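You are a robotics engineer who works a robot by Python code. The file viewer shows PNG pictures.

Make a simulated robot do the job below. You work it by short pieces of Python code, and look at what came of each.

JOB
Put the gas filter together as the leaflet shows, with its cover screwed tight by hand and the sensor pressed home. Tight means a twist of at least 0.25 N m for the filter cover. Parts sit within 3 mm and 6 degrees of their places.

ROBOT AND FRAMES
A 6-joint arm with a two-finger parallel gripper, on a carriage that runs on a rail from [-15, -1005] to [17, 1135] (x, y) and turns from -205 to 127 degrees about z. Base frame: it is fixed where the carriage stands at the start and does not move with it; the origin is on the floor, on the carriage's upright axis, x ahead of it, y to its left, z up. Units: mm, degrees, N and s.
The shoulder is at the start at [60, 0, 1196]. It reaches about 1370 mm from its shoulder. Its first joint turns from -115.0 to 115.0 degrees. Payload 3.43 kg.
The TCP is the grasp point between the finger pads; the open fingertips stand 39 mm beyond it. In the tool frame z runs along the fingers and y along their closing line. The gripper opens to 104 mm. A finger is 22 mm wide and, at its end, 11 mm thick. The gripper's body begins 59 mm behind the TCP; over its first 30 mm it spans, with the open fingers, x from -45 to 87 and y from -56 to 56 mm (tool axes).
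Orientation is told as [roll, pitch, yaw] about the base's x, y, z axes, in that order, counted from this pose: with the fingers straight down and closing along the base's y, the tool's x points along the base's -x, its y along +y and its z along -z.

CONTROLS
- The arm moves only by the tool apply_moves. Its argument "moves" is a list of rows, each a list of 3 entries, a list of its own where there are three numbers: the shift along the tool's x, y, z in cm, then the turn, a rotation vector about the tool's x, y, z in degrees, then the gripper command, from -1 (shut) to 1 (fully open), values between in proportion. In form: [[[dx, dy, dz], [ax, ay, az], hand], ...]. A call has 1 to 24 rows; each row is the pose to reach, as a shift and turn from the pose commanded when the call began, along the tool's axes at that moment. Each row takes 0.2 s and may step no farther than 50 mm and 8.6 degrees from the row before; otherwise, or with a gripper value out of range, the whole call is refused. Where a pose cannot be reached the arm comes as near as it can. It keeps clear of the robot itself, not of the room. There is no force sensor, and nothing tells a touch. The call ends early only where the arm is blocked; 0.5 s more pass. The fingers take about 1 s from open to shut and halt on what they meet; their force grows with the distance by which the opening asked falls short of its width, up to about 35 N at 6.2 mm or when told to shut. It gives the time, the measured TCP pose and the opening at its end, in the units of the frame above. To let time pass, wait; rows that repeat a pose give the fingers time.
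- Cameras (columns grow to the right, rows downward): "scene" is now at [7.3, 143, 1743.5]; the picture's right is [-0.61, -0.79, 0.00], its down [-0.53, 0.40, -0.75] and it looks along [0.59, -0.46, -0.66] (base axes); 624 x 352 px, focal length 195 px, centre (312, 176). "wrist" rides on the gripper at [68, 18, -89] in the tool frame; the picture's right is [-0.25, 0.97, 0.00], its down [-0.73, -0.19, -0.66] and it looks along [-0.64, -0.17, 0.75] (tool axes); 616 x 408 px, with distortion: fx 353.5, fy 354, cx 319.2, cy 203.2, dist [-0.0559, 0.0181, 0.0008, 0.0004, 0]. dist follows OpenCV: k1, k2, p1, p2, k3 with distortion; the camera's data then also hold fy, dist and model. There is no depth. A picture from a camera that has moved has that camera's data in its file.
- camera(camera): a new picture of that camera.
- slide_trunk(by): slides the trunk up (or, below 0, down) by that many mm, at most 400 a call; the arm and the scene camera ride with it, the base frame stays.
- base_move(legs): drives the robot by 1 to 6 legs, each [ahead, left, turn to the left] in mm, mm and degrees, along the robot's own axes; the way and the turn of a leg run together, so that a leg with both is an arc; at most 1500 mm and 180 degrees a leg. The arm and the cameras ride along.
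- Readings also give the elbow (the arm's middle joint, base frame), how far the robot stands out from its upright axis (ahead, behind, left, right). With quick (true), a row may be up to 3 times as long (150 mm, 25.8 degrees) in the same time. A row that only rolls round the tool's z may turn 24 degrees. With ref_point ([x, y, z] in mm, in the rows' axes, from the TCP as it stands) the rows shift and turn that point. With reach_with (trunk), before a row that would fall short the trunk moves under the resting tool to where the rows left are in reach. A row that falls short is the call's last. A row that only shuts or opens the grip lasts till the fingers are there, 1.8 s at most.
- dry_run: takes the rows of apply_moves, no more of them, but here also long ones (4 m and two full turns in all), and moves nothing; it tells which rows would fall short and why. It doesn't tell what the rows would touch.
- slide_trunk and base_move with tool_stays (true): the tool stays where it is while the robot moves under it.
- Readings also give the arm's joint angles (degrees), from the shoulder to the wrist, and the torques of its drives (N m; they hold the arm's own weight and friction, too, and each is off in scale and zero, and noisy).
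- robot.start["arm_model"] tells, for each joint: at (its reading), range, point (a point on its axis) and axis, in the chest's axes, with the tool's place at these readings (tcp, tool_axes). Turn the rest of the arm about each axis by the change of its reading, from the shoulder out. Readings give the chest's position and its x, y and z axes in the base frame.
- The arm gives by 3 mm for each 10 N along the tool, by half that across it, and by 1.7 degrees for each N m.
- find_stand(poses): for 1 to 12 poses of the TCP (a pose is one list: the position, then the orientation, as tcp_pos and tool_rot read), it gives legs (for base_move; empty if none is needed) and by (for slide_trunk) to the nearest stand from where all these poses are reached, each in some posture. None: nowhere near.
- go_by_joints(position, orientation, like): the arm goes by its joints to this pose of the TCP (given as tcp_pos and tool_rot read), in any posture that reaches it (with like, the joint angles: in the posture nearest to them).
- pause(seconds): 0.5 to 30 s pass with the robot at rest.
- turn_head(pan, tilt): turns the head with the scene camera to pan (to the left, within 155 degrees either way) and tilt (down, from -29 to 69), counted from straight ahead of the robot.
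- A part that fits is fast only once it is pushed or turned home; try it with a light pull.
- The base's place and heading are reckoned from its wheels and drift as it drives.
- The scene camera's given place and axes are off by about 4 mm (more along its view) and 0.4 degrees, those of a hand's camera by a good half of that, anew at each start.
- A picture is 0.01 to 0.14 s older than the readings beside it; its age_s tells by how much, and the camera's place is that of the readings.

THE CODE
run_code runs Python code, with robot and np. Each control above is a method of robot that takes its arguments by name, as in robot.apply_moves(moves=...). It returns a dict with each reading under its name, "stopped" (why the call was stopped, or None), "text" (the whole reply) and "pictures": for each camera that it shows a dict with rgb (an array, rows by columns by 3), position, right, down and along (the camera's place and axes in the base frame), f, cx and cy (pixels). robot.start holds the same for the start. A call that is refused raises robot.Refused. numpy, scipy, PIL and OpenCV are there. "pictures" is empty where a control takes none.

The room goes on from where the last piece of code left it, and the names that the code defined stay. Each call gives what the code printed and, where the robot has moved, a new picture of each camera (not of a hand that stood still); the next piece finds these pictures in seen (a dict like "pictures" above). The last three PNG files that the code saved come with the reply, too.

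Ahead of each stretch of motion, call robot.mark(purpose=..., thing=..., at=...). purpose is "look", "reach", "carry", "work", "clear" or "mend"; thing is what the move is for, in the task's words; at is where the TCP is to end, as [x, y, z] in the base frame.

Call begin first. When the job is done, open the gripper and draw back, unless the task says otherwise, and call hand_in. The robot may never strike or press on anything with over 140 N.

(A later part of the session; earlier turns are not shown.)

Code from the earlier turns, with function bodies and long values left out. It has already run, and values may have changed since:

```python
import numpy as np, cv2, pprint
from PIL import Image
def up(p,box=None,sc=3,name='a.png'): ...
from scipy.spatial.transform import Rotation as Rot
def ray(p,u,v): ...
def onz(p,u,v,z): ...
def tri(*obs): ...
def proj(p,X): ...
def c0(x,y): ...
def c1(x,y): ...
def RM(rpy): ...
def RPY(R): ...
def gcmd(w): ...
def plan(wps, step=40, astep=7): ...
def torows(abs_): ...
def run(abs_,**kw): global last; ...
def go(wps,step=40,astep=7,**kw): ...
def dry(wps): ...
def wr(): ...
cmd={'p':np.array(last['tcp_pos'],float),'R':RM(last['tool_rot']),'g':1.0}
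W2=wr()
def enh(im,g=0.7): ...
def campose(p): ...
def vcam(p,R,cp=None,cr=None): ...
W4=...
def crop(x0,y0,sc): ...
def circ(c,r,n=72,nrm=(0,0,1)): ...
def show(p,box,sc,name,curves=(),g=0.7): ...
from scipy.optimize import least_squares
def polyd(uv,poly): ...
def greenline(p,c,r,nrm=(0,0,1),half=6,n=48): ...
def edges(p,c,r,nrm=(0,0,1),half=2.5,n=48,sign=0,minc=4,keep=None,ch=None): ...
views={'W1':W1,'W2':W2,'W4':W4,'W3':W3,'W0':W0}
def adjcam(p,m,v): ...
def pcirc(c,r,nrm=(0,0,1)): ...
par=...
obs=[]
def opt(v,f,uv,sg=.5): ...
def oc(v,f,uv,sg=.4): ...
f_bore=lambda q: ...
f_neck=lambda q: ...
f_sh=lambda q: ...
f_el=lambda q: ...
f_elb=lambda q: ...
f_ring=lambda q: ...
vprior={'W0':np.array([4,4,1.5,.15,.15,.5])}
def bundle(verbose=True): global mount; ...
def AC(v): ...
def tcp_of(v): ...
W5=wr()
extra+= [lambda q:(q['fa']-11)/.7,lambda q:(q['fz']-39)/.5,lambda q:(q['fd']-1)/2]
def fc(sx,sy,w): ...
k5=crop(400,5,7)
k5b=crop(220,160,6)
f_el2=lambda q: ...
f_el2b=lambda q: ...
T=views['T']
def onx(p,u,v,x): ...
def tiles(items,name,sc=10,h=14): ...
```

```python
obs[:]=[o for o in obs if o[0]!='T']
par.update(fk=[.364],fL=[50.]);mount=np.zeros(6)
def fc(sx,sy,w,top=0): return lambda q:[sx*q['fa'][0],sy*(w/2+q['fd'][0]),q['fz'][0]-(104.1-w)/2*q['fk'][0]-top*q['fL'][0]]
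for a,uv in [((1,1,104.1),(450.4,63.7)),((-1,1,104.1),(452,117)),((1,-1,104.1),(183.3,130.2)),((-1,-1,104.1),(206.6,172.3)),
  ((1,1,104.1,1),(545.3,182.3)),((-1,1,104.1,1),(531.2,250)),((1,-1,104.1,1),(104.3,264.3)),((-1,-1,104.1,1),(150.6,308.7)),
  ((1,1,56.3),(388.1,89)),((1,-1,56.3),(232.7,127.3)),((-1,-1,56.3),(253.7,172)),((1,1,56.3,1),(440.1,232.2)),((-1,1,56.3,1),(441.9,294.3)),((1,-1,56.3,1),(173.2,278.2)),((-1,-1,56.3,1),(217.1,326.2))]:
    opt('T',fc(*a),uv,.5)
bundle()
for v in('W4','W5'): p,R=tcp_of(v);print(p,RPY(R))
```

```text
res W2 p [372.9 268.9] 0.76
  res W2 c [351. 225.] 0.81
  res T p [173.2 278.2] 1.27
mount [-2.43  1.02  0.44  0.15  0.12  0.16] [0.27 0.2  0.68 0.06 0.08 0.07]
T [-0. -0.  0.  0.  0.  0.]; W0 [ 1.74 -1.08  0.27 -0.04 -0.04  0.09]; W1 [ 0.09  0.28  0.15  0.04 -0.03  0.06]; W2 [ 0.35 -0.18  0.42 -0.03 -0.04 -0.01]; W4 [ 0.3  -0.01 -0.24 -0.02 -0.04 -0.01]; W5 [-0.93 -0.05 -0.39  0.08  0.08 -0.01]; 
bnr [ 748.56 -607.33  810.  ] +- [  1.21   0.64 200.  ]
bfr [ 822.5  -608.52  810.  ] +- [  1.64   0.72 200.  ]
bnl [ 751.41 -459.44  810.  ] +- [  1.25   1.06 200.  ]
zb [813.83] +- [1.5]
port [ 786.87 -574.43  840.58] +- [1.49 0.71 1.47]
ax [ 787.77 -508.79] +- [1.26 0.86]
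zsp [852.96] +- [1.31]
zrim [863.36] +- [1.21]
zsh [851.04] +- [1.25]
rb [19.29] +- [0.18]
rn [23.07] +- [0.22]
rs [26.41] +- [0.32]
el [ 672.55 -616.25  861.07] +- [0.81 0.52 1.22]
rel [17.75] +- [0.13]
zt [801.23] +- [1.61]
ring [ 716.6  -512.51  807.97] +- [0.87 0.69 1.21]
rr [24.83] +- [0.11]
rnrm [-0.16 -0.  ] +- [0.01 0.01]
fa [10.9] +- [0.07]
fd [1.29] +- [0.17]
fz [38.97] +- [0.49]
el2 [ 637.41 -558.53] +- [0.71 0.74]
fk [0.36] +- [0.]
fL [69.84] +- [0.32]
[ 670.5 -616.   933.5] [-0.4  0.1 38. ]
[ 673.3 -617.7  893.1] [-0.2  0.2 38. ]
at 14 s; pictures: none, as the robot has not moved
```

```python
def tipz(w): return 39-(104.1-w)/2*.36
off=np.array([-0.8,0.,-1.3])
robot.mark(purpose="mend",thing="filter element",at=[637,-558,879])
tg=np.array([637.4,-558.5,878.5])-off
go([([671,-614,906],None,gcmd(58),1),([660,-596,912],[0,0,33],gcmd(61),1),([648,-575,912],[0,0,27],gcmd(62),1),([tg[0]+1.5,tg[1]-2.5,908],[0,0,22],gcmd(62),1),([tg[0],tg[1],899],[0,0,20],gcmd(60),1),([tg[0],tg[1],888],None,gcmd(57),1),(tg,None,gcmd(54),1)])
W6=wr();views['W6']=W6;print(W6['position'],vcam(cmd['p'],cmd['R'])['position'])
show(AC('W6'),(200,20,460,230),5,'a.png',[f_el2(par),f_el2b(par)])
```

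```text
t 15.6 tcp [636.6, -557.5, 878.1] rot [-0.3, -0.1, 19.9] w 54.6 | cmd [ 638.2 -558.5  879.8] [ 0.  0. 20.] 
 J [5.2, 31.1, 0.0, 130.3, -0.5, 18.3, -25.2] T [0.41, -44.58, 2.03, -5.56, 0.04, 0.03, 0.11] chest [-6.7, -495.6, 947.2]
[ 566.2 -563.   966.1] [ 568.1 -564.8  968.8]
at 16 s; pictures: scene, wrist, a.png
```

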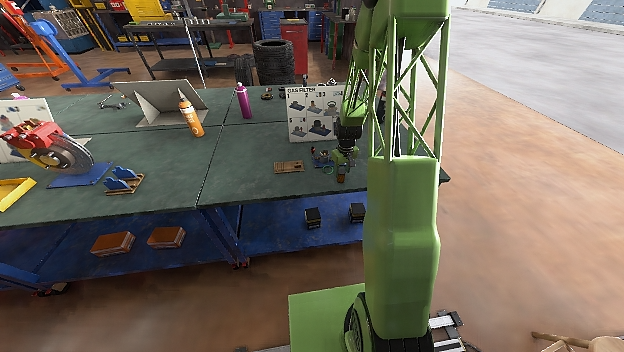

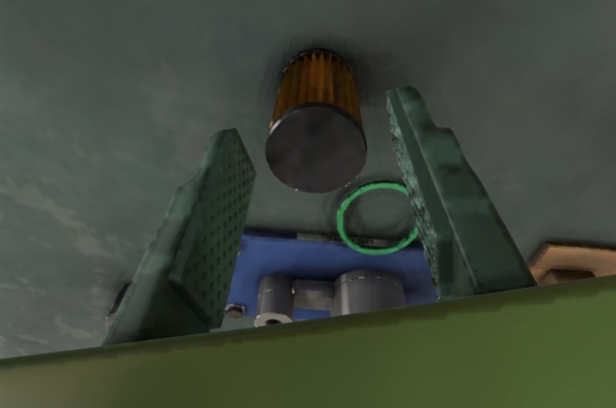

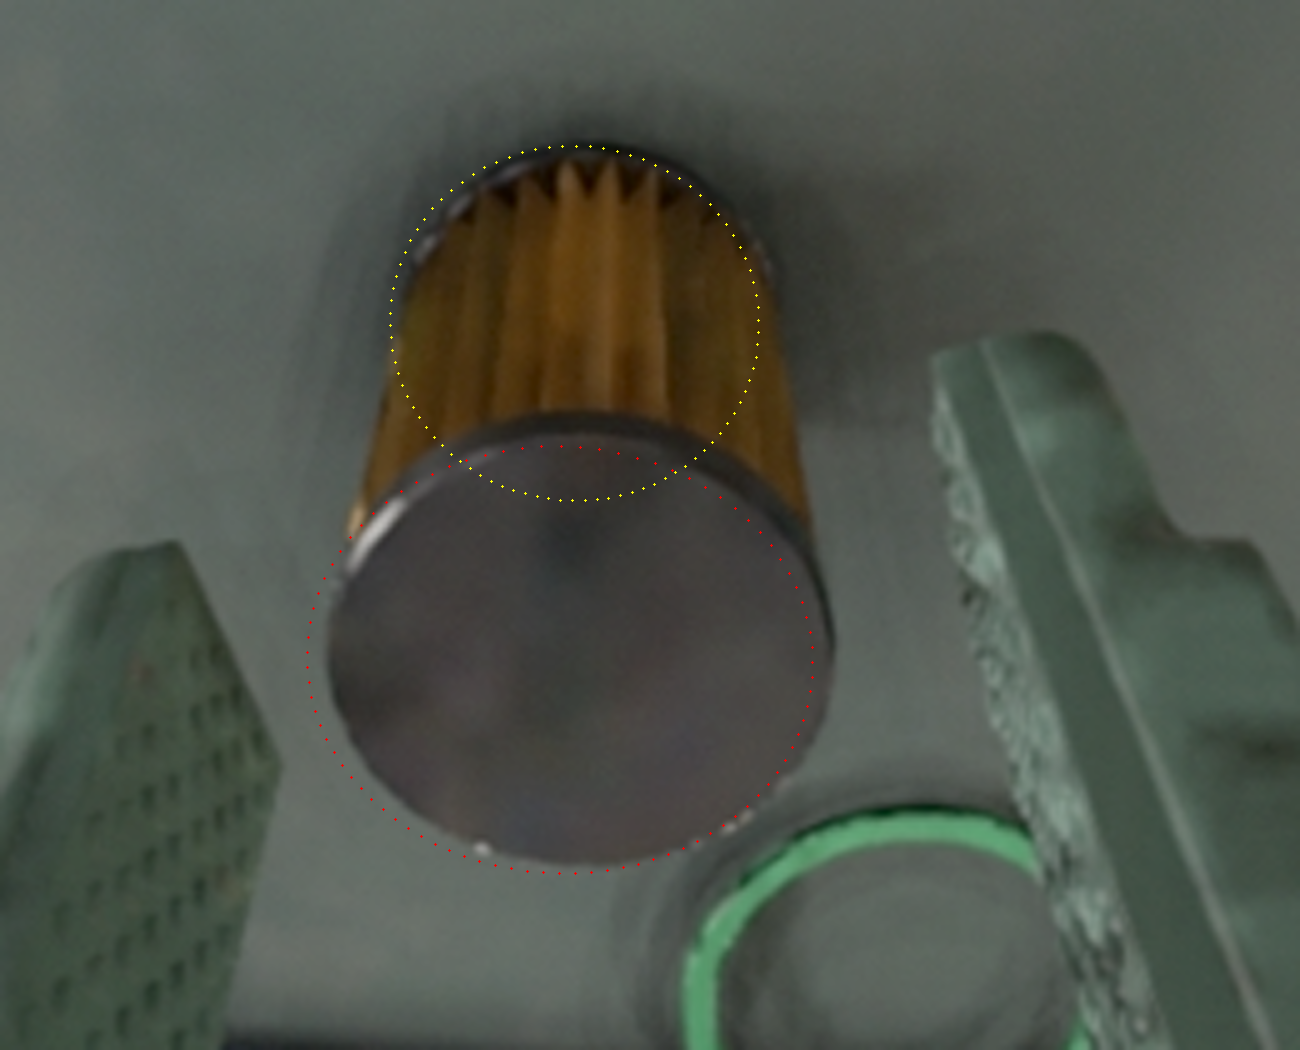

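```python
k6=crop(200,20,5)
oc('W6',f_el2,[k6(*q) for q in[(328,650),(345,730),(400,800),(482,850),(585,865),(730,828),(805,750),(833,640),(380,530),(470,462),(580,442),(700,468),(790,540)]],.5)
oc('W6',f_el2b,[k6(*q) for q in[(425,225),(490,167),(590,140),(680,165),(755,235)]],.6)
e=greenline(AC('W6'),par['ring'],24.8,(*par['rnrm'],1),half=6);e=e[e[:,0]<398]
oc('W6',f_ring,e,.25)
bundle()
def intool(v,X):
    p,R=tcp_of(v);return R.T@(np.array(X)-p)
for v in('W4','W5','W6'): p,R=tcp_of(v);print(p,RPY(R))
print('element top in tool',intool('W6',[*par['el2'],par['el'][2]]))
show(AC('W6'),(210,170,450,335),5,'a.png',[f_ring(par),f_sh(par),[par['port']],[[*par['bfr'][:2],par['zb'][0]]]])
```

```text
res W2 p [372.9 268.9] 0.83
  res W2 c [351. 225.] 1.1
  res T p [173.2 278.2] 1.33
mount [-2.45  0.97  0.52  0.13  0.11  0.15] [0.27 0.2  0.68 0.06 0.08 0.07]
T [-0. -0.  0.  0.  0.  0.]; W0 [ 1.61 -1.27  0.28 -0.04 -0.04  0.05]; W1 [-0.01  0.26  0.13  0.03 -0.01  0.06]; W2 [ 0.14 -0.14  0.33 -0.01 -0.04 -0.03]; W4 [ 0.12 -0.   -0.19 -0.02 -0.03  0.04]; W5 [-0.68  0.57 -0.44  0.06  0.13 -0.04]; W6 [ 0.32 -0.66  0.1   0.04 -0.08 -0.01]; 
bnr [ 748.1  -607.06  810.  ] +- [  1.13   0.59 200.  ]
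bfr [ 821.81 -608.24  810.  ] +- [  1.55   0.67 200.  ]
bnl [ 750.86 -459.48  810.  ] +- [  1.16   0.95 200.  ]
zb [814.17] +- [1.39]
port [ 786.19 -574.29  840.96] +- [1.39 0.63 1.36]
ax [ 787.16 -508.82] +- [1.16 0.77]
zsp [853.26] +- [1.22]
zrim [863.65] +- [1.12]
zsh [851.38] +- [1.16]
rb [19.25] +- [0.17]
rn [23.03] +- [0.22]
rs [26.37] +- [0.32]
el [ 672.54 -616.09  860.64] +- [0.67 0.46 0.96]
rel [17.77] +- [0.09]
zt [800.38] +- [1.23]
ring [ 716.16 -512.45  808.18] +- [0.77 0.58 1.09]
rr [24.87] +- [0.1]
rnrm [-0.17  0.01] +- [0.01 0.01]
fa [10.89] +- [0.07]
fd [1.26] +- [0.17]
fz [38.97] +- [0.49]
el2 [ 637.68 -557.71] +- [0.57 0.48]
fk [0.36] +- [0.]
fL [69.79] +- [0.32]
[ 670.3 -616.   933.6] [-0.4  0.1 38. ]
[ 673.5 -617.1  893. ] [-0.1  0.2 38. ]
[ 637.1 -558.   877.6] [-0.3 -0.2 19.7]
element top in tool [-0.6  0.2 16.9]
at 16 s; pictures: a.png
```

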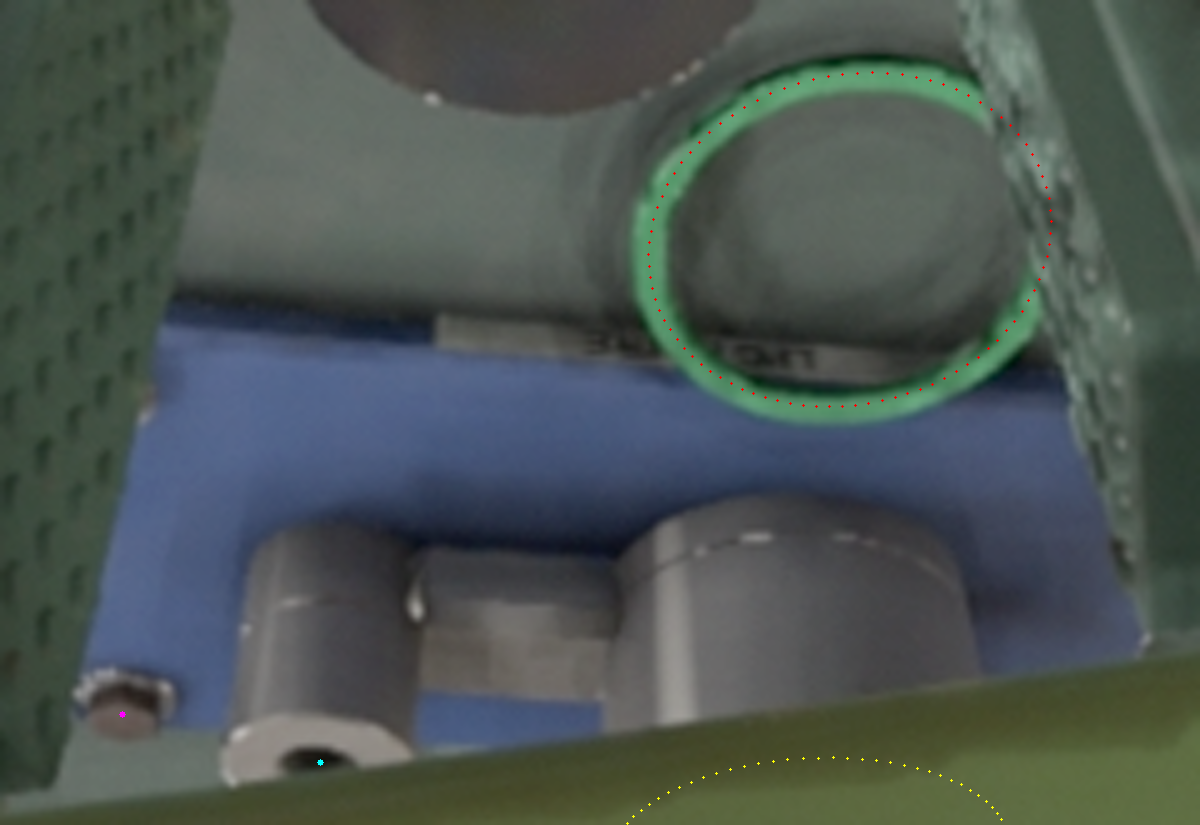

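```python
robot.mark(purpose="reach",thing="filter element",at=[637.5,-558,878])
go([(cmd['p']+np.array([.5,.3,0]),None,gcmd(42),1),(None,None,gcmd(29.5),1),(None,None,None,1)])
W7=wr();views['W7']=W7
show(AC('W7'),(200,20,460,230),5,'a.png',[f_el2(par),f_el2b(par)])
```

```text
t 16.8 tcp [638.6, -558.7, 876.3] rot [-0.2, -0.1, 19.9] w 36.1 | cmd [ 638.7 -558.2  879.8] [ 0.  0. 20.] 
 J [5.2, 31.2, 0.0, 130.2, -0.5, 18.4, -25.3] T [0.33, -44.48, 1.8, -5.72, 0.03, -0.06, 0.12] chest [-6.7, -495.6, 947.2]
at 17 s; pictures: scene, wrist, a.png
```

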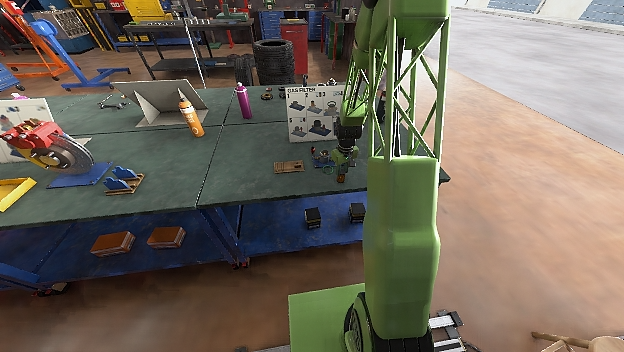

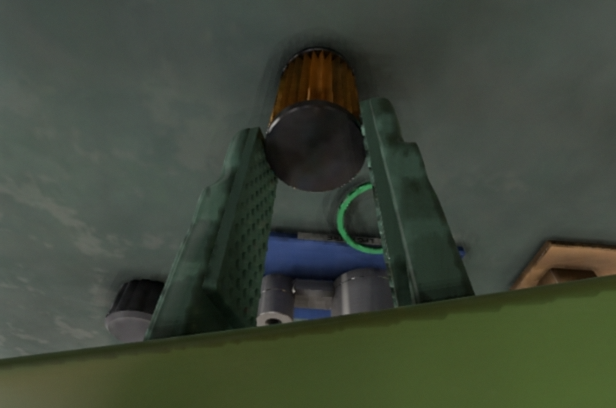

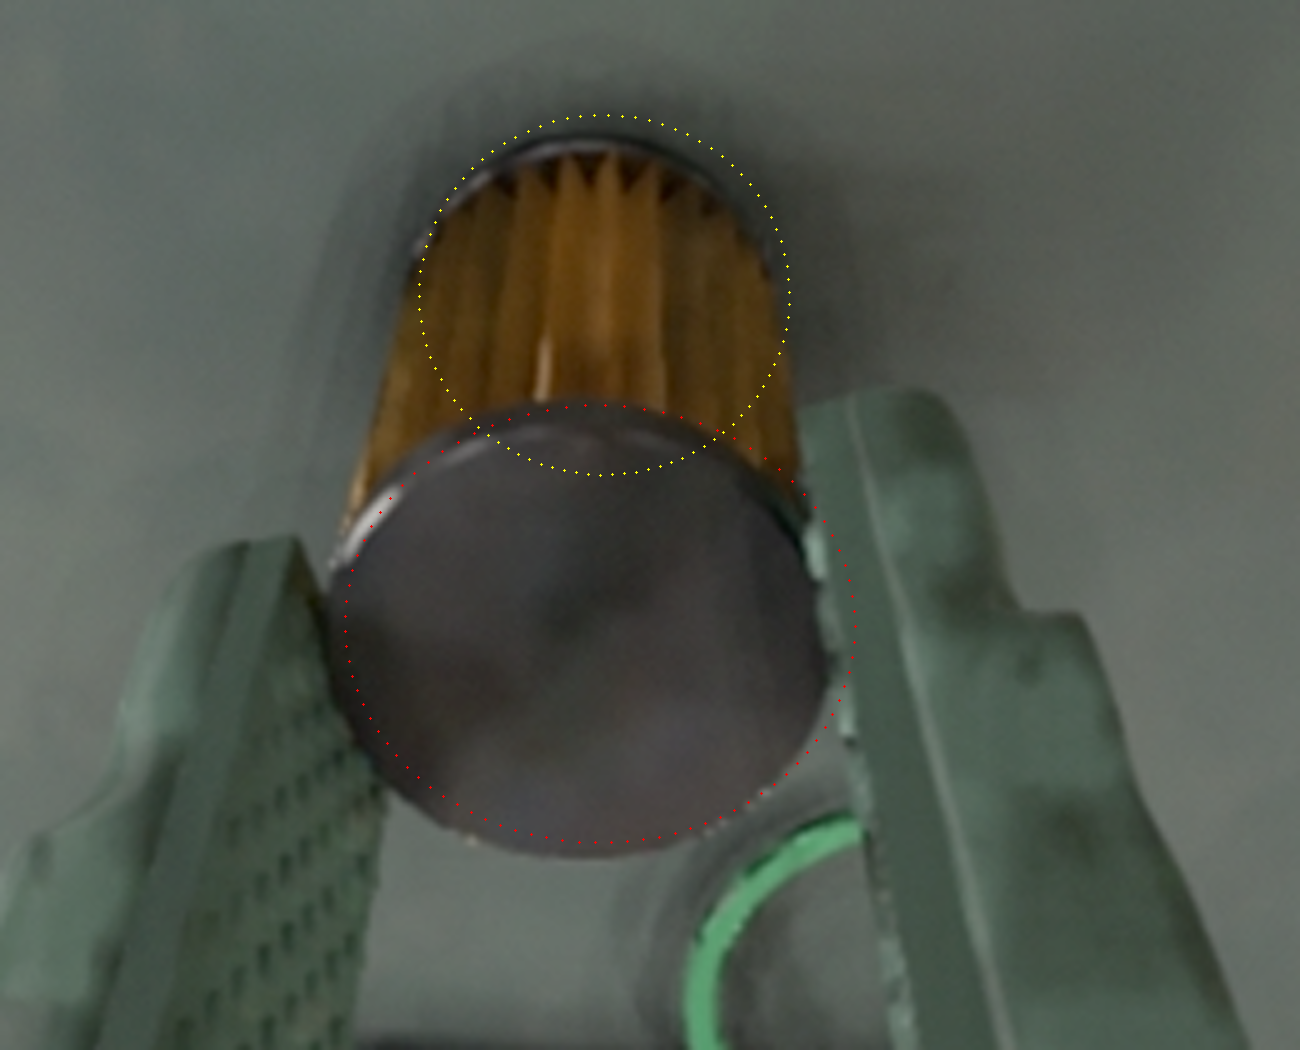

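```python
def bez(p0,p1,p2,p3,n):
    t=np.linspace(0,1,n+1)[1:];t=t*t*(3-2*t)*.6+.4*t
    p0,p1,p2,p3=[np.array(x,float) for x in(p0,p1,p2,p3)]
    return [(1-a)**3*p0+3*(1-a)**2*a*p1+3*(1-a)*a*a*p2+a**3*p3 for a in t],t
def arc(p3,R3=None,g3=None,h0=40,h1=30,n=10,gspan=(0,1),rspan=(0,1)):
    p0=cmd['p'];p3=np.array(p3,float)
    pts,t=bez(p0,p0+[0,0,h0],p3+[0,0,h1],p3,n)
    R1=cmd['R'] if R3 is None else (np.array(R3) if np.ndim(R3)==2 else RM(R3));rv=Rot.from_matrix(cmd['R'].T@R1).as_rotvec()
    g3=cmd['g'] if g3 is None else g3
    tl=np.linspace(0,1,n+1)[1:];sp=lambda a,s:float(np.clip((a-s[0])/(s[1]-s[0]),0,1))
    return [(p,cmd['R']@Rot.from_rotvec(rv*sp(a,rspan)).as_matrix(),cmd['g']+(g3-cmd['g'])*sp(a,gspan)) for p,a in zip(pts,tl)]
off=np.array([-0.8,0.,-2.])
robot.mark(purpose="carry",thing="filter element",at=[787,-509,947])
pl=arc(np.array([787.2,-508.8,947.5])-off,h0=95,h1=35,n=11)
print(np.array([p for p,_,_ in pl]))
run(pl)
W8=wr();views['W8']=W8
show(AC('W8'),(230,10,410,210),6,'a.png',[f_bore(par),f_neck(par),f_sh(par)])
```

```text
[[ 639.8 -557.8  893.5]
 [ 645.1 -556.1  911.5]
 [ 657.  -552.1  930.3]
 [ 675.9 -545.9  946.9]
 [ 700.2 -537.9  959.2]
 [ 726.5 -529.1  966.2]
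 [ 750.8 -521.1  968.1]
 [ 769.7 -514.9  965.6]
 [ 781.6 -510.9  960.5]
 [ 786.9 -509.2  954.4]
 [ 788.  -508.8  949.5]]
t 19.5 tcp [787.8, -510.5, 947.3] rot [-0.3, -0.1, 19.9] w 36.1 | cmd [ 788.  -508.8  949.5] [ 0.  0. 20.] 
 J [0.3, 33.3, 0.0, 109.2, -0.3, 37.3, -20.6] T [0.33, -50.35, 1.93, -9.86, -0.13, -0.01, 0.12] chest [-6.8, -495.6, 947.2]
at 19 s; pictures: scene, wrist, a.png
```

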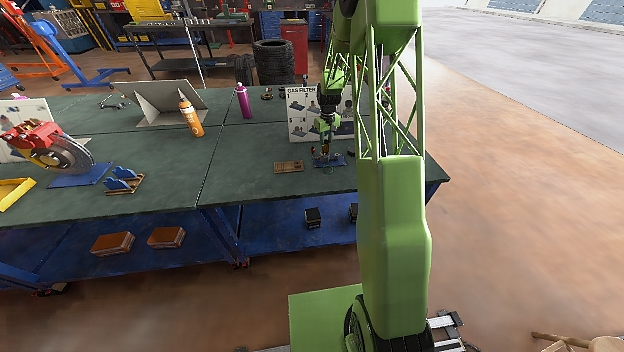

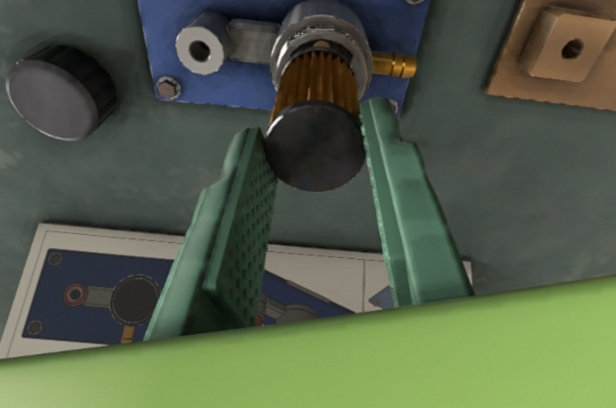

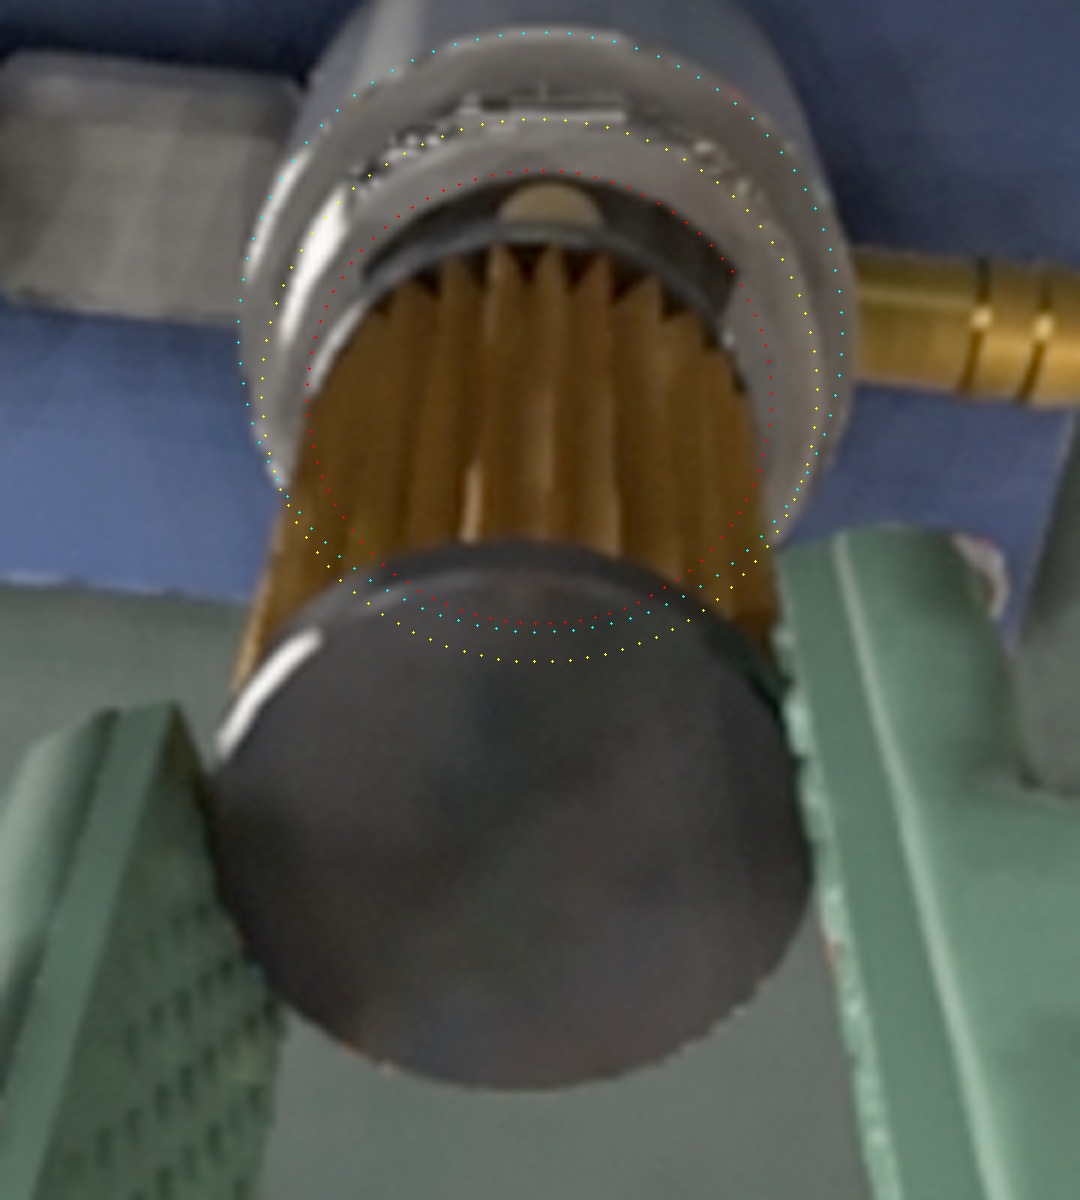

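```python
show(AC('W8'),(140,0,300,110),8,'a.png',[[par['port']],[[*par['bfr'][:2],par['zb'][0]]]])
show(AC('W8'),(260,0,390,110),9,'b.png')
show(AC('W8'),(0,35,130,150),8,'c.png')
```

```text
at 19 s; pictures: a.png, b.png, c.png
```

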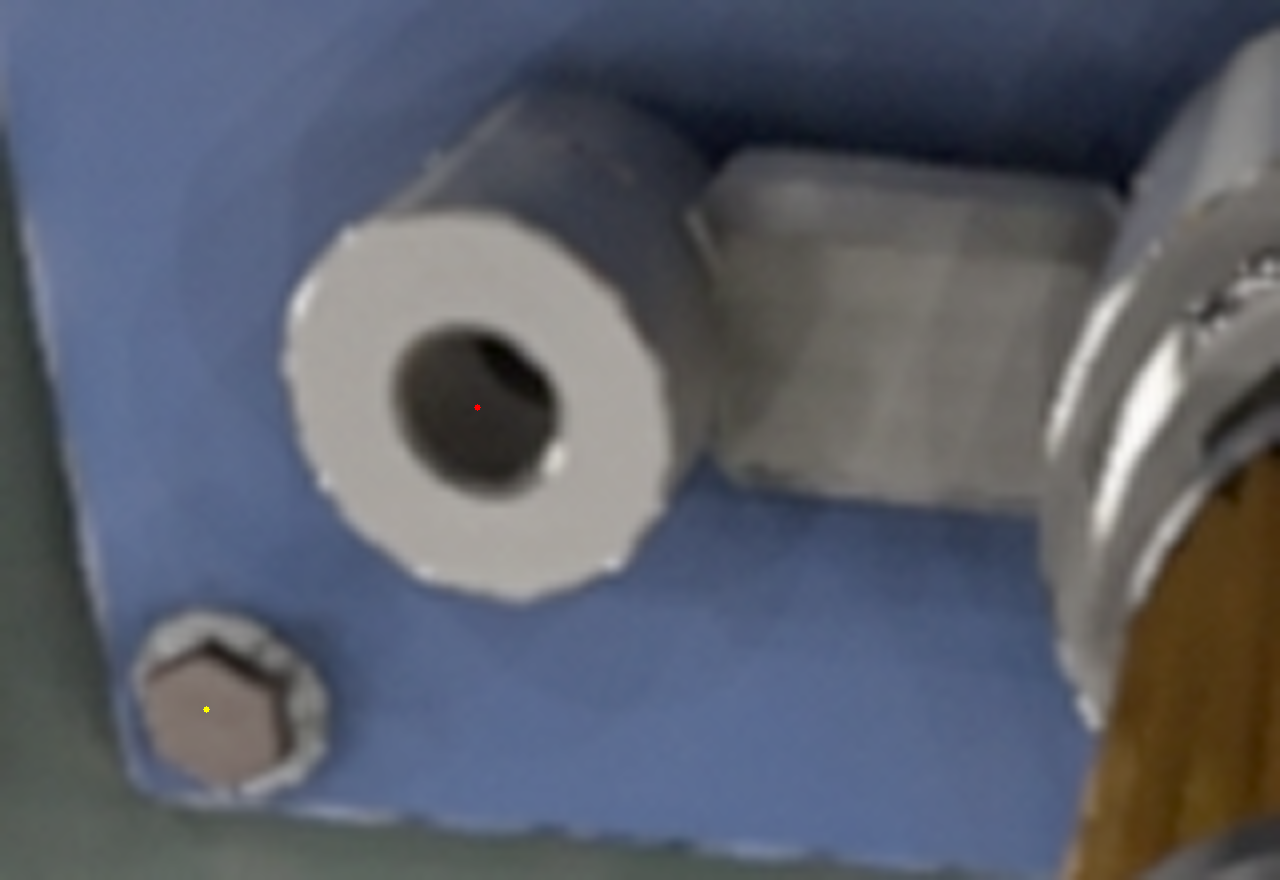

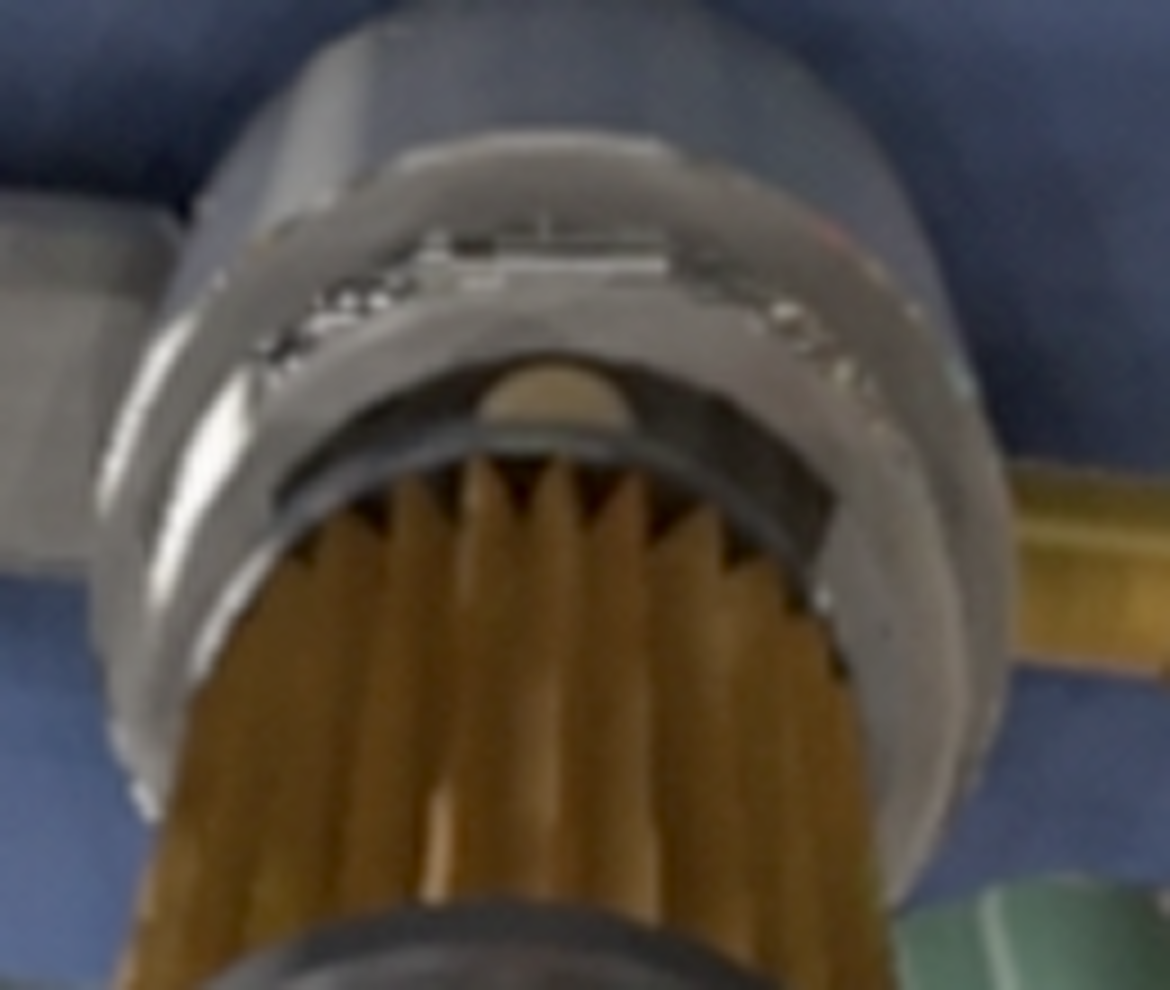

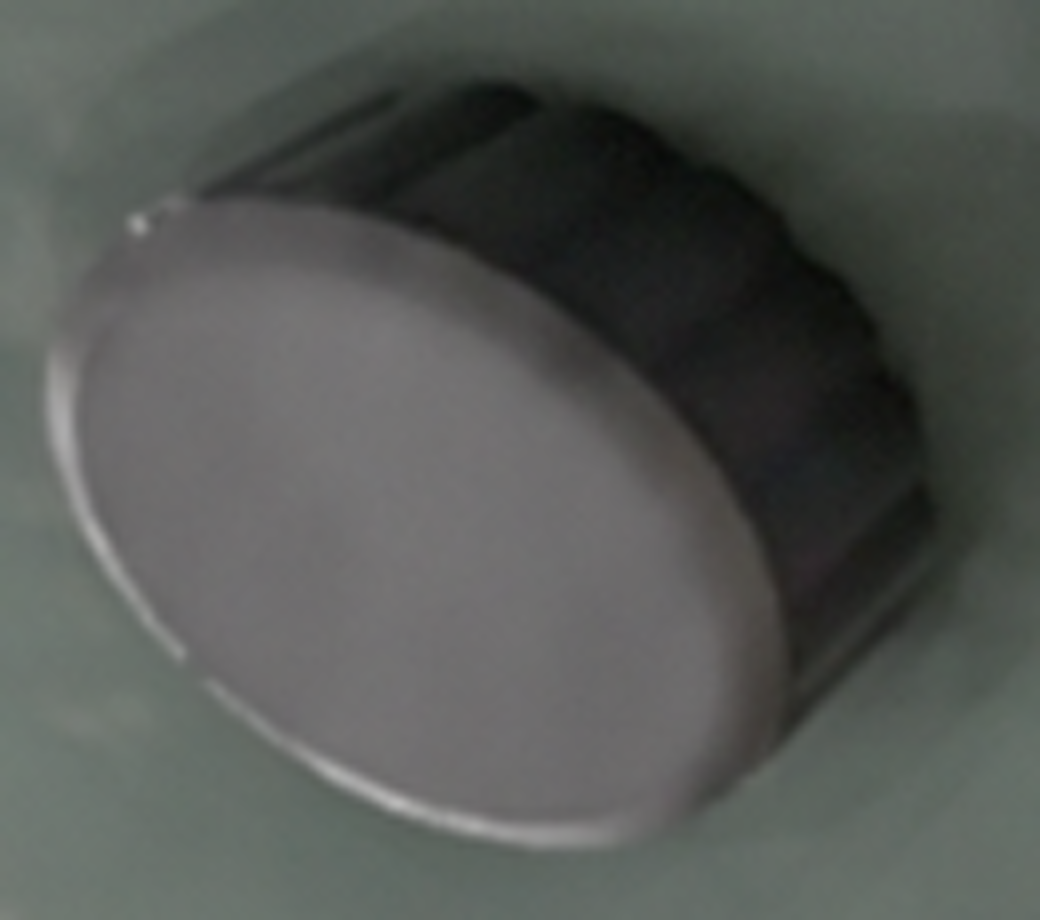

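```python
ka=crop(140,0,8);kb=crop(260,0,9);kc=crop(0,35,8)
opt('W8',lambda q:q['port'],ka(479,410),.3)
opt('W8',lambda q:[q['bfr'][0],q['bfr'][1],q['zb'][0]],ka(210,718),.5)
par.update(rp=[12.],rh=[5.],rsp=[5.],cov=[834.,-678.],zc=[834.],rc=[27.],elt=[0.,0.,17.],elb=[0.,0.])
f_po=lambda q:pcirc(q['port'],q['rp'][0]);f_ph=lambda q:pcirc(q['port'],q['rh'][0]);f_sp=lambda q:pcirc([*q['ax'],q['zsp'][0]],q['rsp'][0])
oc('W8',f_po,[ka(*q) for q in[(283,360),(300,285),(350,232),(440,208),(530,224),(615,290),(665,385),(672,480),(620,566),(520,604),(420,578),(322,490)]])
oc('W8',f_ph,[ka(*q) for q in[(393,392),(420,338),(470,323),(530,350),(563,420),(495,499),(425,467)]])
oc('W8',f_sh,[kb(*q) for q in[(104,480),(150,365),(215,280),(290,218),(420,158),(540,137),(650,147),(830,240),(915,312),(965,385),(1018,560),(1005,700),(90,600),(115,740)]],.5)
oc('W8',f_bore,[kb(*q) for q in[(278,490),(370,408),(460,372),(550,350),(640,365),(720,392),(790,445),(835,495)]],.5)
oc('W8',f_sp,[kb(*q) for q in[(478,412),(505,378),(555,363),(605,380),(633,415)]],.4)
oc('W4',f_sp,[crop(335,195,9)(*q) for q in[(392,718),(415,752),(455,763),(500,748),(517,715)]],.4)
f_cov=lambda q:pcirc([*q['cov'],q['zc'][0]],q['rc'][0]);f_covb=lambda q:pcirc([*q['cov'],q['zt'][0]],q['rc'][0])
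oc('W8',f_cov,[kc(*q) for q in[(250,195),(380,213),(520,278),(650,385),(745,505),(792,660),(770,755)]],.5)
oc('W8',f_covb,[kc(*q) for q in[(495,82),(590,103),(720,172),(840,278),(910,395),(937,515)]],.8)
oc('W5',f_cov,[crop(90,190,8)(*q) for q in[(170,412),(240,388),(340,378),(450,390)]],.5)
oc('W5',f_covb,[crop(90,190,8)(*q) for q in[(370,162),(470,150),(560,160)]],.8)
# held element, in the tool frame
k8=crop(230,10,6)
f_elt=lambda q:pcirc(q['elt'],q['rel'][0]);f_eltb=lambda q:pcirc([*q['elb'],q['elt'][2]+q['el'][2]-q['zt'][0]],q['rel'][0])
oc('T',f_elt,[k8(*q) for q in[(255,975),(350,1048),(440,1080),(530,1090),(640,1070),(740,1010),(805,900),(260,685),(380,598),(500,570),(640,590)]],.5)
oc('T',f_eltb,[kb(*q) for q in[(290,515),(380,455),(470,424),(555,418),(640,432),(730,480),(800,550),(215,625)]],.5)
bundle()
p,R=tcp_of('W8');print(p,RPY(R))
H=par['el'][2]-par['zt'][0]
bt=p+R@np.array([*par['elb'],par['elt'][2]+H]);tp=p+R@par['elt'];print('bottom',bt,'top',tp,'axis',par['ax'])
```

```text
res W1 p [415.3 184.9] 0.92
  res W2 p [449.  291.1] 2.6
  res W4 p [385.4 274.1] 4.14
  res W0 p [210.8 217.8] 0.87
  res W0 p [197.2 246.2] 0.9
  res W2 c [351. 225.] 0.87
  res T p [173.2 278.2] 1.38
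  res W8 c [312.7  45.3] 1.6
  res W4 c [378.1 274.3] 2.09
mount [-2.42  0.93  0.6   0.12  0.08  0.13] [0.27 0.19 0.68 0.05 0.08 0.07]
T [-0. -0.  0.  0.  0.  0.]; W0 [ 0.59  0.14 -0.08  0.01  0.    0.1 ]; W1 [-0.03  0.26  0.03  0.02  0.01  0.09]; W2 [ 0.18 -0.17  0.32 -0.02 -0.02 -0.01]; W4 [-0.12 -0.02  0.13 -0.03 -0.07  0.02]; W5 [-0.87  0.54 -0.33  0.11  0.13 -0.09]; W6 [ 0.22 -0.65  0.24  0.04 -0.09  0.01]; W8 [ 0.49  0.01 -0.39  0.02 -0.02  0.01]; 
bnr [ 748.86 -606.83  810.  ] +- [  0.87   0.53 200.  ]
bfr [ 823.28 -608.03  810.  ] +- [  0.99   0.58 200.  ]
bnl [ 751.61 -458.68  810.  ] +- [  0.93   0.79 200.  ]
zb [813.29] +- [1.15]
port [ 787.18 -574.06  840.41] +- [0.79 0.47 1.02]
ax [ 788.17 -507.93] +- [0.79 0.52]
zsp [846.98] +- [1.08]
zrim [863.08] +- [1.]
zsh [851.17] +- [0.98]
rb [19.28] +- [0.13]
rn [23.21] +- [0.21]
rs [26.94] +- [0.17]
el [ 672.49 -616.08  860.83] +- [0.58 0.42 0.9 ]
rel [17.77] +- [0.08]
zt [800.99] +- [1.08]
ring [ 716.26 -512.26  808.2 ] +- [0.63 0.49 1.  ]
rr [24.89] +- [0.09]
rnrm [-0.17  0.01] +- [0.01 0.01]
fa [10.89] +- [0.07]
fd [1.25] +- [0.17]
fz [38.96] +- [0.49]
el2 [ 637.57 -557.66] +- [0.51 0.42]
fk [0.36] +- [0.]
fL [69.74] +- [0.32]
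rp [13.16] +- [0.09]
rh [5.79] +- [0.09]
rsp [13.09] +- [0.23]
cov [ 831.44 -677.61] +- [0.99 0.7 ]
zc [828.27] +- [1.04]
rc [28.27] +- [0.29]
elt [ 0.67  0.37 16.56] +- [0.46 0.19 0.91]
elb [0.45 1.3 ] +- [0.39 0.19]
[ 787.9 -509.9  947.7] [-0.3 -0.2 19.7]
bottom [ 787.5 -509.1  871.3] top [ 787.3 -509.9  931.2] axis [ 788.2 -507.9]
at 19 s; pictures: none, as the robot has not moved
```

```python
i=[k for k,o in enumerate(obs) if o[0]=='W8' and o[2] is f_sp][0]
par.update(zfl=[818.],rsp=[5.],zsp=[853.])
f_spb=lambda q:pcirc([*q['ax'],q['zfl'][0]],q['rsp'][0])
obs[i]=(obs[i][0],obs[i][1],f_spb,*obs[i][3:])
bundle()
p,R=tcp_of('W8');print(p,RPY(R))
H=par['el'][2]-par['zt'][0]
bt=p+R@np.array([*par['elb'],par['elt'][2]+H]);tp=p+R@par['elt'];print('bottom',bt,'top',tp,'axis',par['ax'])
```

```text
res W2 c [351. 225.] 0.83
  res T p [173.2 278.2] 1.41
mount [-2.42  0.91  0.65  0.11  0.07  0.13] [0.27 0.19 0.68 0.05 0.07 0.07]
T [ 0. -0.  0.  0.  0.  0.]; W0 [ 1.46 -1.04  0.24 -0.03 -0.04  0.07]; W1 [-0.08  0.24  0.13  0.03  0.    0.07]; W2 [ 0.15 -0.19  0.38 -0.03 -0.04 -0.01]; W4 [ 0.04  0.13  0.03 -0.01 -0.04  0.04]; W5 [-0.86  0.71 -0.3   0.13  0.14 -0.11]; W6 [ 0.33 -0.64  0.31  0.04 -0.1   0.02]; W8 [ 0.27 -0.21 -0.64 -0.01  0.01  0.01]; 
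bnr [ 748.41 -606.73  810.  ] +- [  0.85   0.53 200.  ]
bfr [ 822.58 -607.92  810.  ] +- [  0.97   0.58 200.  ]
bnl [ 751.24 -458.93  810.  ] +- [  0.91   0.78 200.  ]
zb [813.9] +- [1.14]
port [ 786.62 -574.08  840.94] +- [0.77 0.47 1.01]
ax [ 787.75 -508.21] +- [0.77 0.52]
zsp [853.2] +- [1.03]
zrim [863.43] +- [0.99]
zsh [851.59] +- [0.97]
rb [19.28] +- [0.13]
rn [23.08] +- [0.2]
rs [26.9] +- [0.17]
el [ 672.4  -615.94  861.13] +- [0.57 0.42 0.9 ]
rel [17.73] +- [0.08]
zt [801.47] +- [1.08]
ring [ 716.09 -512.3   808.59] +- [0.62 0.48 1.  ]
rr [24.85] +- [0.09]
rnrm [-0.17  0.01] +- [0.01 0.01]
fa [10.89] +- [0.07]
fd [1.24] +- [0.17]
fz [38.96] +- [0.49]
el2 [ 637.54 -557.65] +- [0.5  0.42]
fk [0.36] +- [0.]
fL [69.71] +- [0.32]
rp [13.11] +- [0.09]
rh [5.76] +- [0.09]
rsp [5.68] +- [0.19]
cov [ 830.8  -677.34] +- [0.97 0.7 ]
zc [828.66] +- [1.03]
rc [28.16] +- [0.28]
elt [ 0.81  0.41 16.34] +- [0.46 0.19 0.91]
elb [0.59 1.35] +- [0.39 0.19]
zfl [818.06] +- [1.56]
[ 787.7 -510.2  947.5] [-0.3 -0.2 19.7]
bottom [ 787.  -509.4  871.5] top [ 786.8 -510.1  931.1] axis [ 787.8 -508.2]
at 19 s; pictures: none, as the robot has not moved
```

```python
robot.mark(purpose="carry",thing="filter element",at=[788.5,-508.7,894])
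b=cmd['p']+np.array([.8,1.4,0])
go([(b+[0,0,-dz],None,None,1) for dz in(2,5,8,12,17,23,30,38,45,50,53.5,55.5)])
W9=wr();views['W9']=W9
print(W9['position'],vcam(cmd['p'],cmd['R'])['position'])
show(AC('W9'),(230,30,410,230),6,'a.png',[f_bore(par),f_neck(par),f_sh(par),proj(AC('T'),f_elt(par))])
```

```text
t 22.2 tcp [789.3, -509.3, 893.1] rot [-0.3, -0.2, 19.9] w 36.1 | cmd [ 788.8 -507.4  894. ] [ 0.  0. 20.] 
 J [0.2, 36.8, 0.0, 111.0, -0.3, 32.0, -20.4] T [0.36, -50.18, 1.69, -8.04, -0.14, -0.02, 0.16] chest [-6.8, -495.6, 947.2]
[ 718.9 -513.6  981. ] [ 718.7 -513.7  983. ]
at 22 s; pictures: scene, wrist, a.png
```

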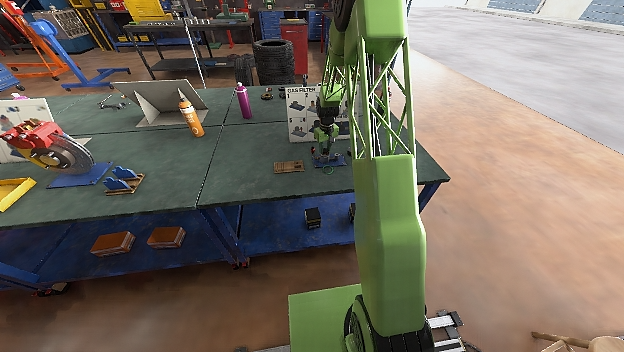

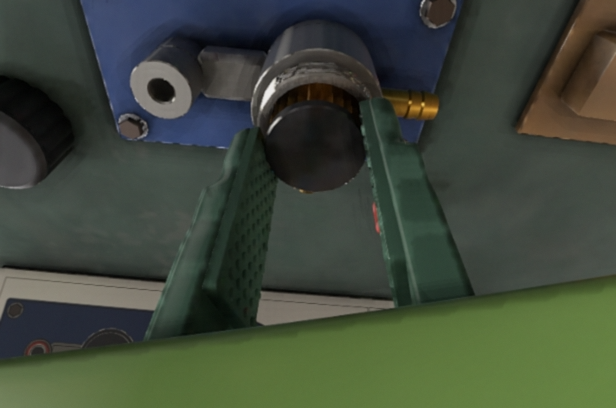

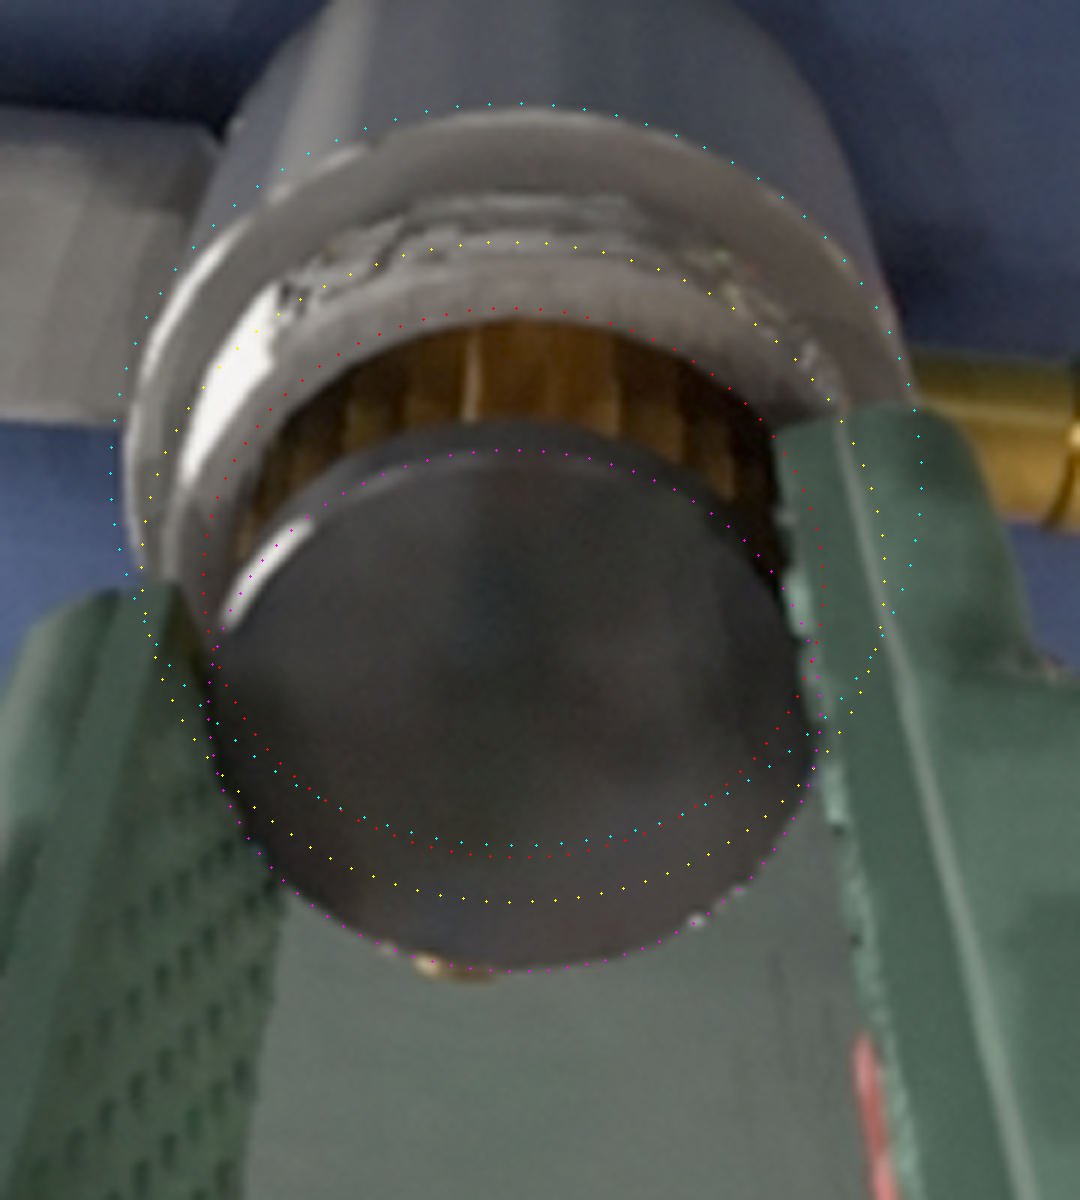

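```python
def autoc(v,f,half=2.5,sign=0,keep=None,minc=6,sg=.4,cam=None,add=True,ch=None):
    c=AC(v);X=f(par);cen=X.mean(0);r=np.linalg.norm(X[0]-cen);n=np.cross(X[0]-cen,X[20]-cen)
    c=dict(c);c['rgb']=(views[v] if cam is None else cam)['rgb']
    e=edges(c,cen,r,n,half=half,sign=sign,keep=keep,minc=minc,ch=ch)
    if add and len(e): oc(v,f,e,sg)
    return e
k9=crop(230,30,6)
oc('W9',f_sh,[k9(*q) for q in[(128,480),(150,360),(200,270),(280,195),(360,153),(450,122),(530,114),(620,125),(700,153),(800,222),(870,300)]],.5)
oc('W9',f_bore,[k9(*q) for q in[(285,420),(350,370),(420,335),(530,318),(610,328),(690,362),(750,410)]],.5)
e1=autoc('W9',f_ph,half=3,sign=1);e2=autoc('W9',f_po,half=3,sign=-1,minc=15)
bundle(False)
show(AC('W9'),(105,40,235,150),8,'a.png',[e1,e2,f_po(par),[[*par['bfr'][:2],par['zb'][0]]]])
show(AC('W9'),(405,0,475,50),8,'b.png')
p,R=tcp_of('W9');print(p,RPY(R),'top',p+R@par['elt'],'rim',par['zrim'],par['ax'])
```

```text
[ 789.1 -508.3  892.7] [-0.3 -0.3 19.7] top [ 788.4 -508.3  876.2] rim [863.] [ 788.2 -507.9]
at 22 s; pictures: a.png, b.png
```

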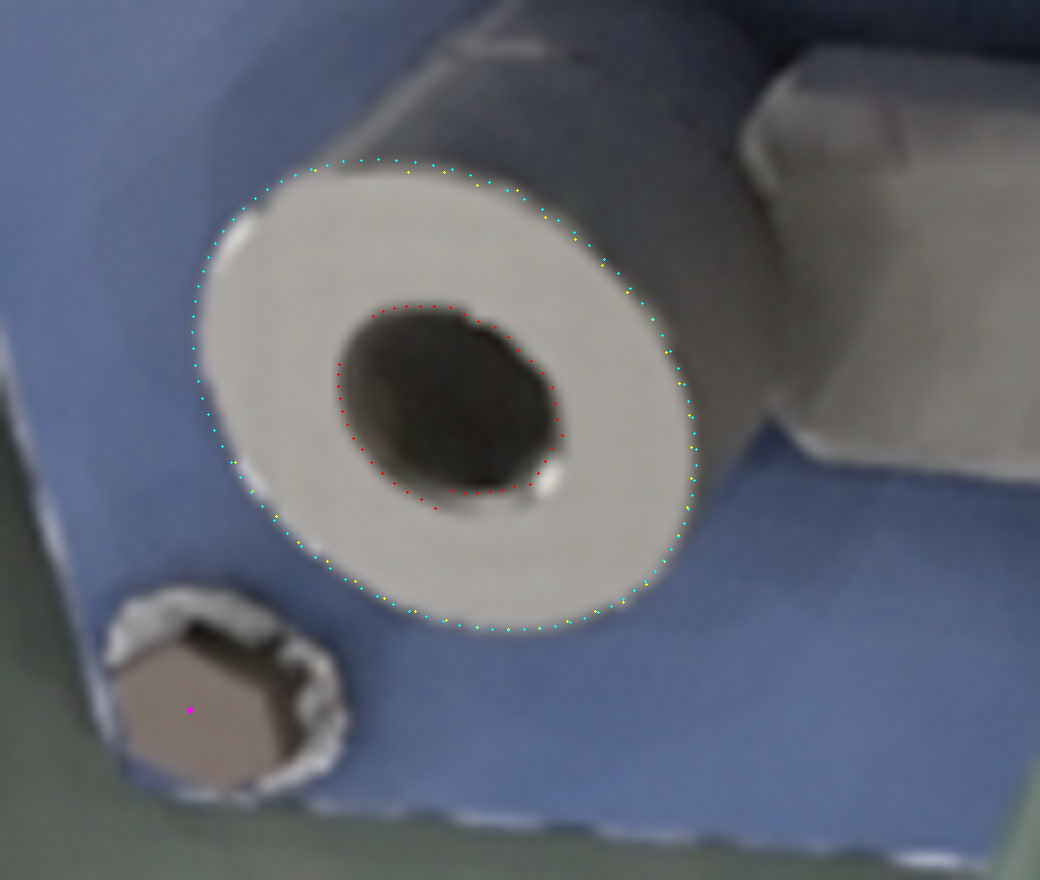

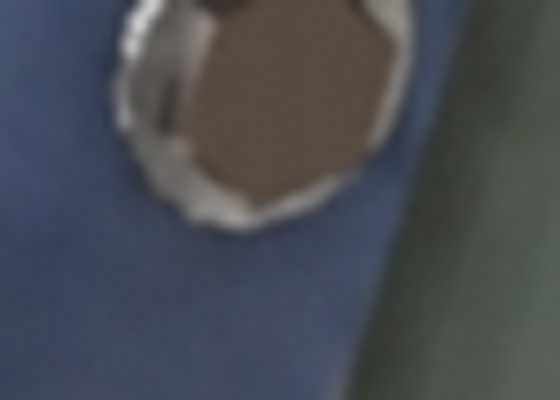

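```python
robot.mark(purpose="work",thing="filter element",at=[788.8,-508.3,891])
go([(cmd['p']+[0,0,-2.6],None,None,2)])
W10=wr();views['W10']=W10
def relmove(a,b,va,boxes,zs):
    # camera shift between two pictures from patches of still things at heights zs
    ca=AC(va);res=[]
    for (u,v,h),z in zip(boxes,zs):
        A=cv2.cvtColor(a['rgb'],cv2.COLOR_RGB2GRAY).astype(np.float32);B=cv2.cvtColor(b['rgb'],cv2.COLOR_RGB2GRAY).astype(np.float32)
        p1,st,_=cv2.calcOpticalFlowPyrLK(A.astype(np.uint8),B.astype(np.uint8),np.float32([[u,v]]),None,winSize=(2*h+1,2*h+1),maxLevel=2)
        res.append((onz(ca,u,v,z),p1[0]-[u,v],np.array([u,v])))
    f=lambda d:np.concatenate([proj(ca,X-d)[0]-proj(ca,X)[0]-fl for X,fl,_ in res])
    o=least_squares(f,[0,0,0.]);print('flows',[np.round(r_[1],2).tolist() for r_ in res],'shift',np.round(o.x,2).tolist(),'res',np.abs(o.fun).max().round(2));return o.x
relmove(W9,W10,'W9',[(161,90,16),(130,127,12),(436,14,12),(428,105,12),(525,128,12)],[840,812,812,828,806]);
relmove(W9,W10,'W9',[(272,125,10),(300,186,10),(318,102,10)],[876,876,876]);
```

```text
t 22.8 tcp [789.5, -509.2, 893.0] rot [-0.3, -0.2, 19.9] w 36.1 | cmd [ 788.8 -507.4  891.4] [ 0.  0. 20.] 
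 J [0.1, 36.8, 0.0, 110.9, -0.4, 32.0, -20.3] T [0.49, -45.15, 1.71, -6.72, -0.15, 0.0, 0.08] chest [-7.1, -495.6, 947.4]
flows [[-0.08, -0.13], [0.0, -0.08], [0.21, -0.32], [0.14, -0.23], [-0.3, -0.1]] shift [0.08, 0.01, 0.03] res 0.33
flows [[0.02, 0.03], [0.15, -0.1], [0.2, -0.01]] shift [0.01, -0.04, 0.01] res 0.11
at 23 s; pictures: scene, wrist
```

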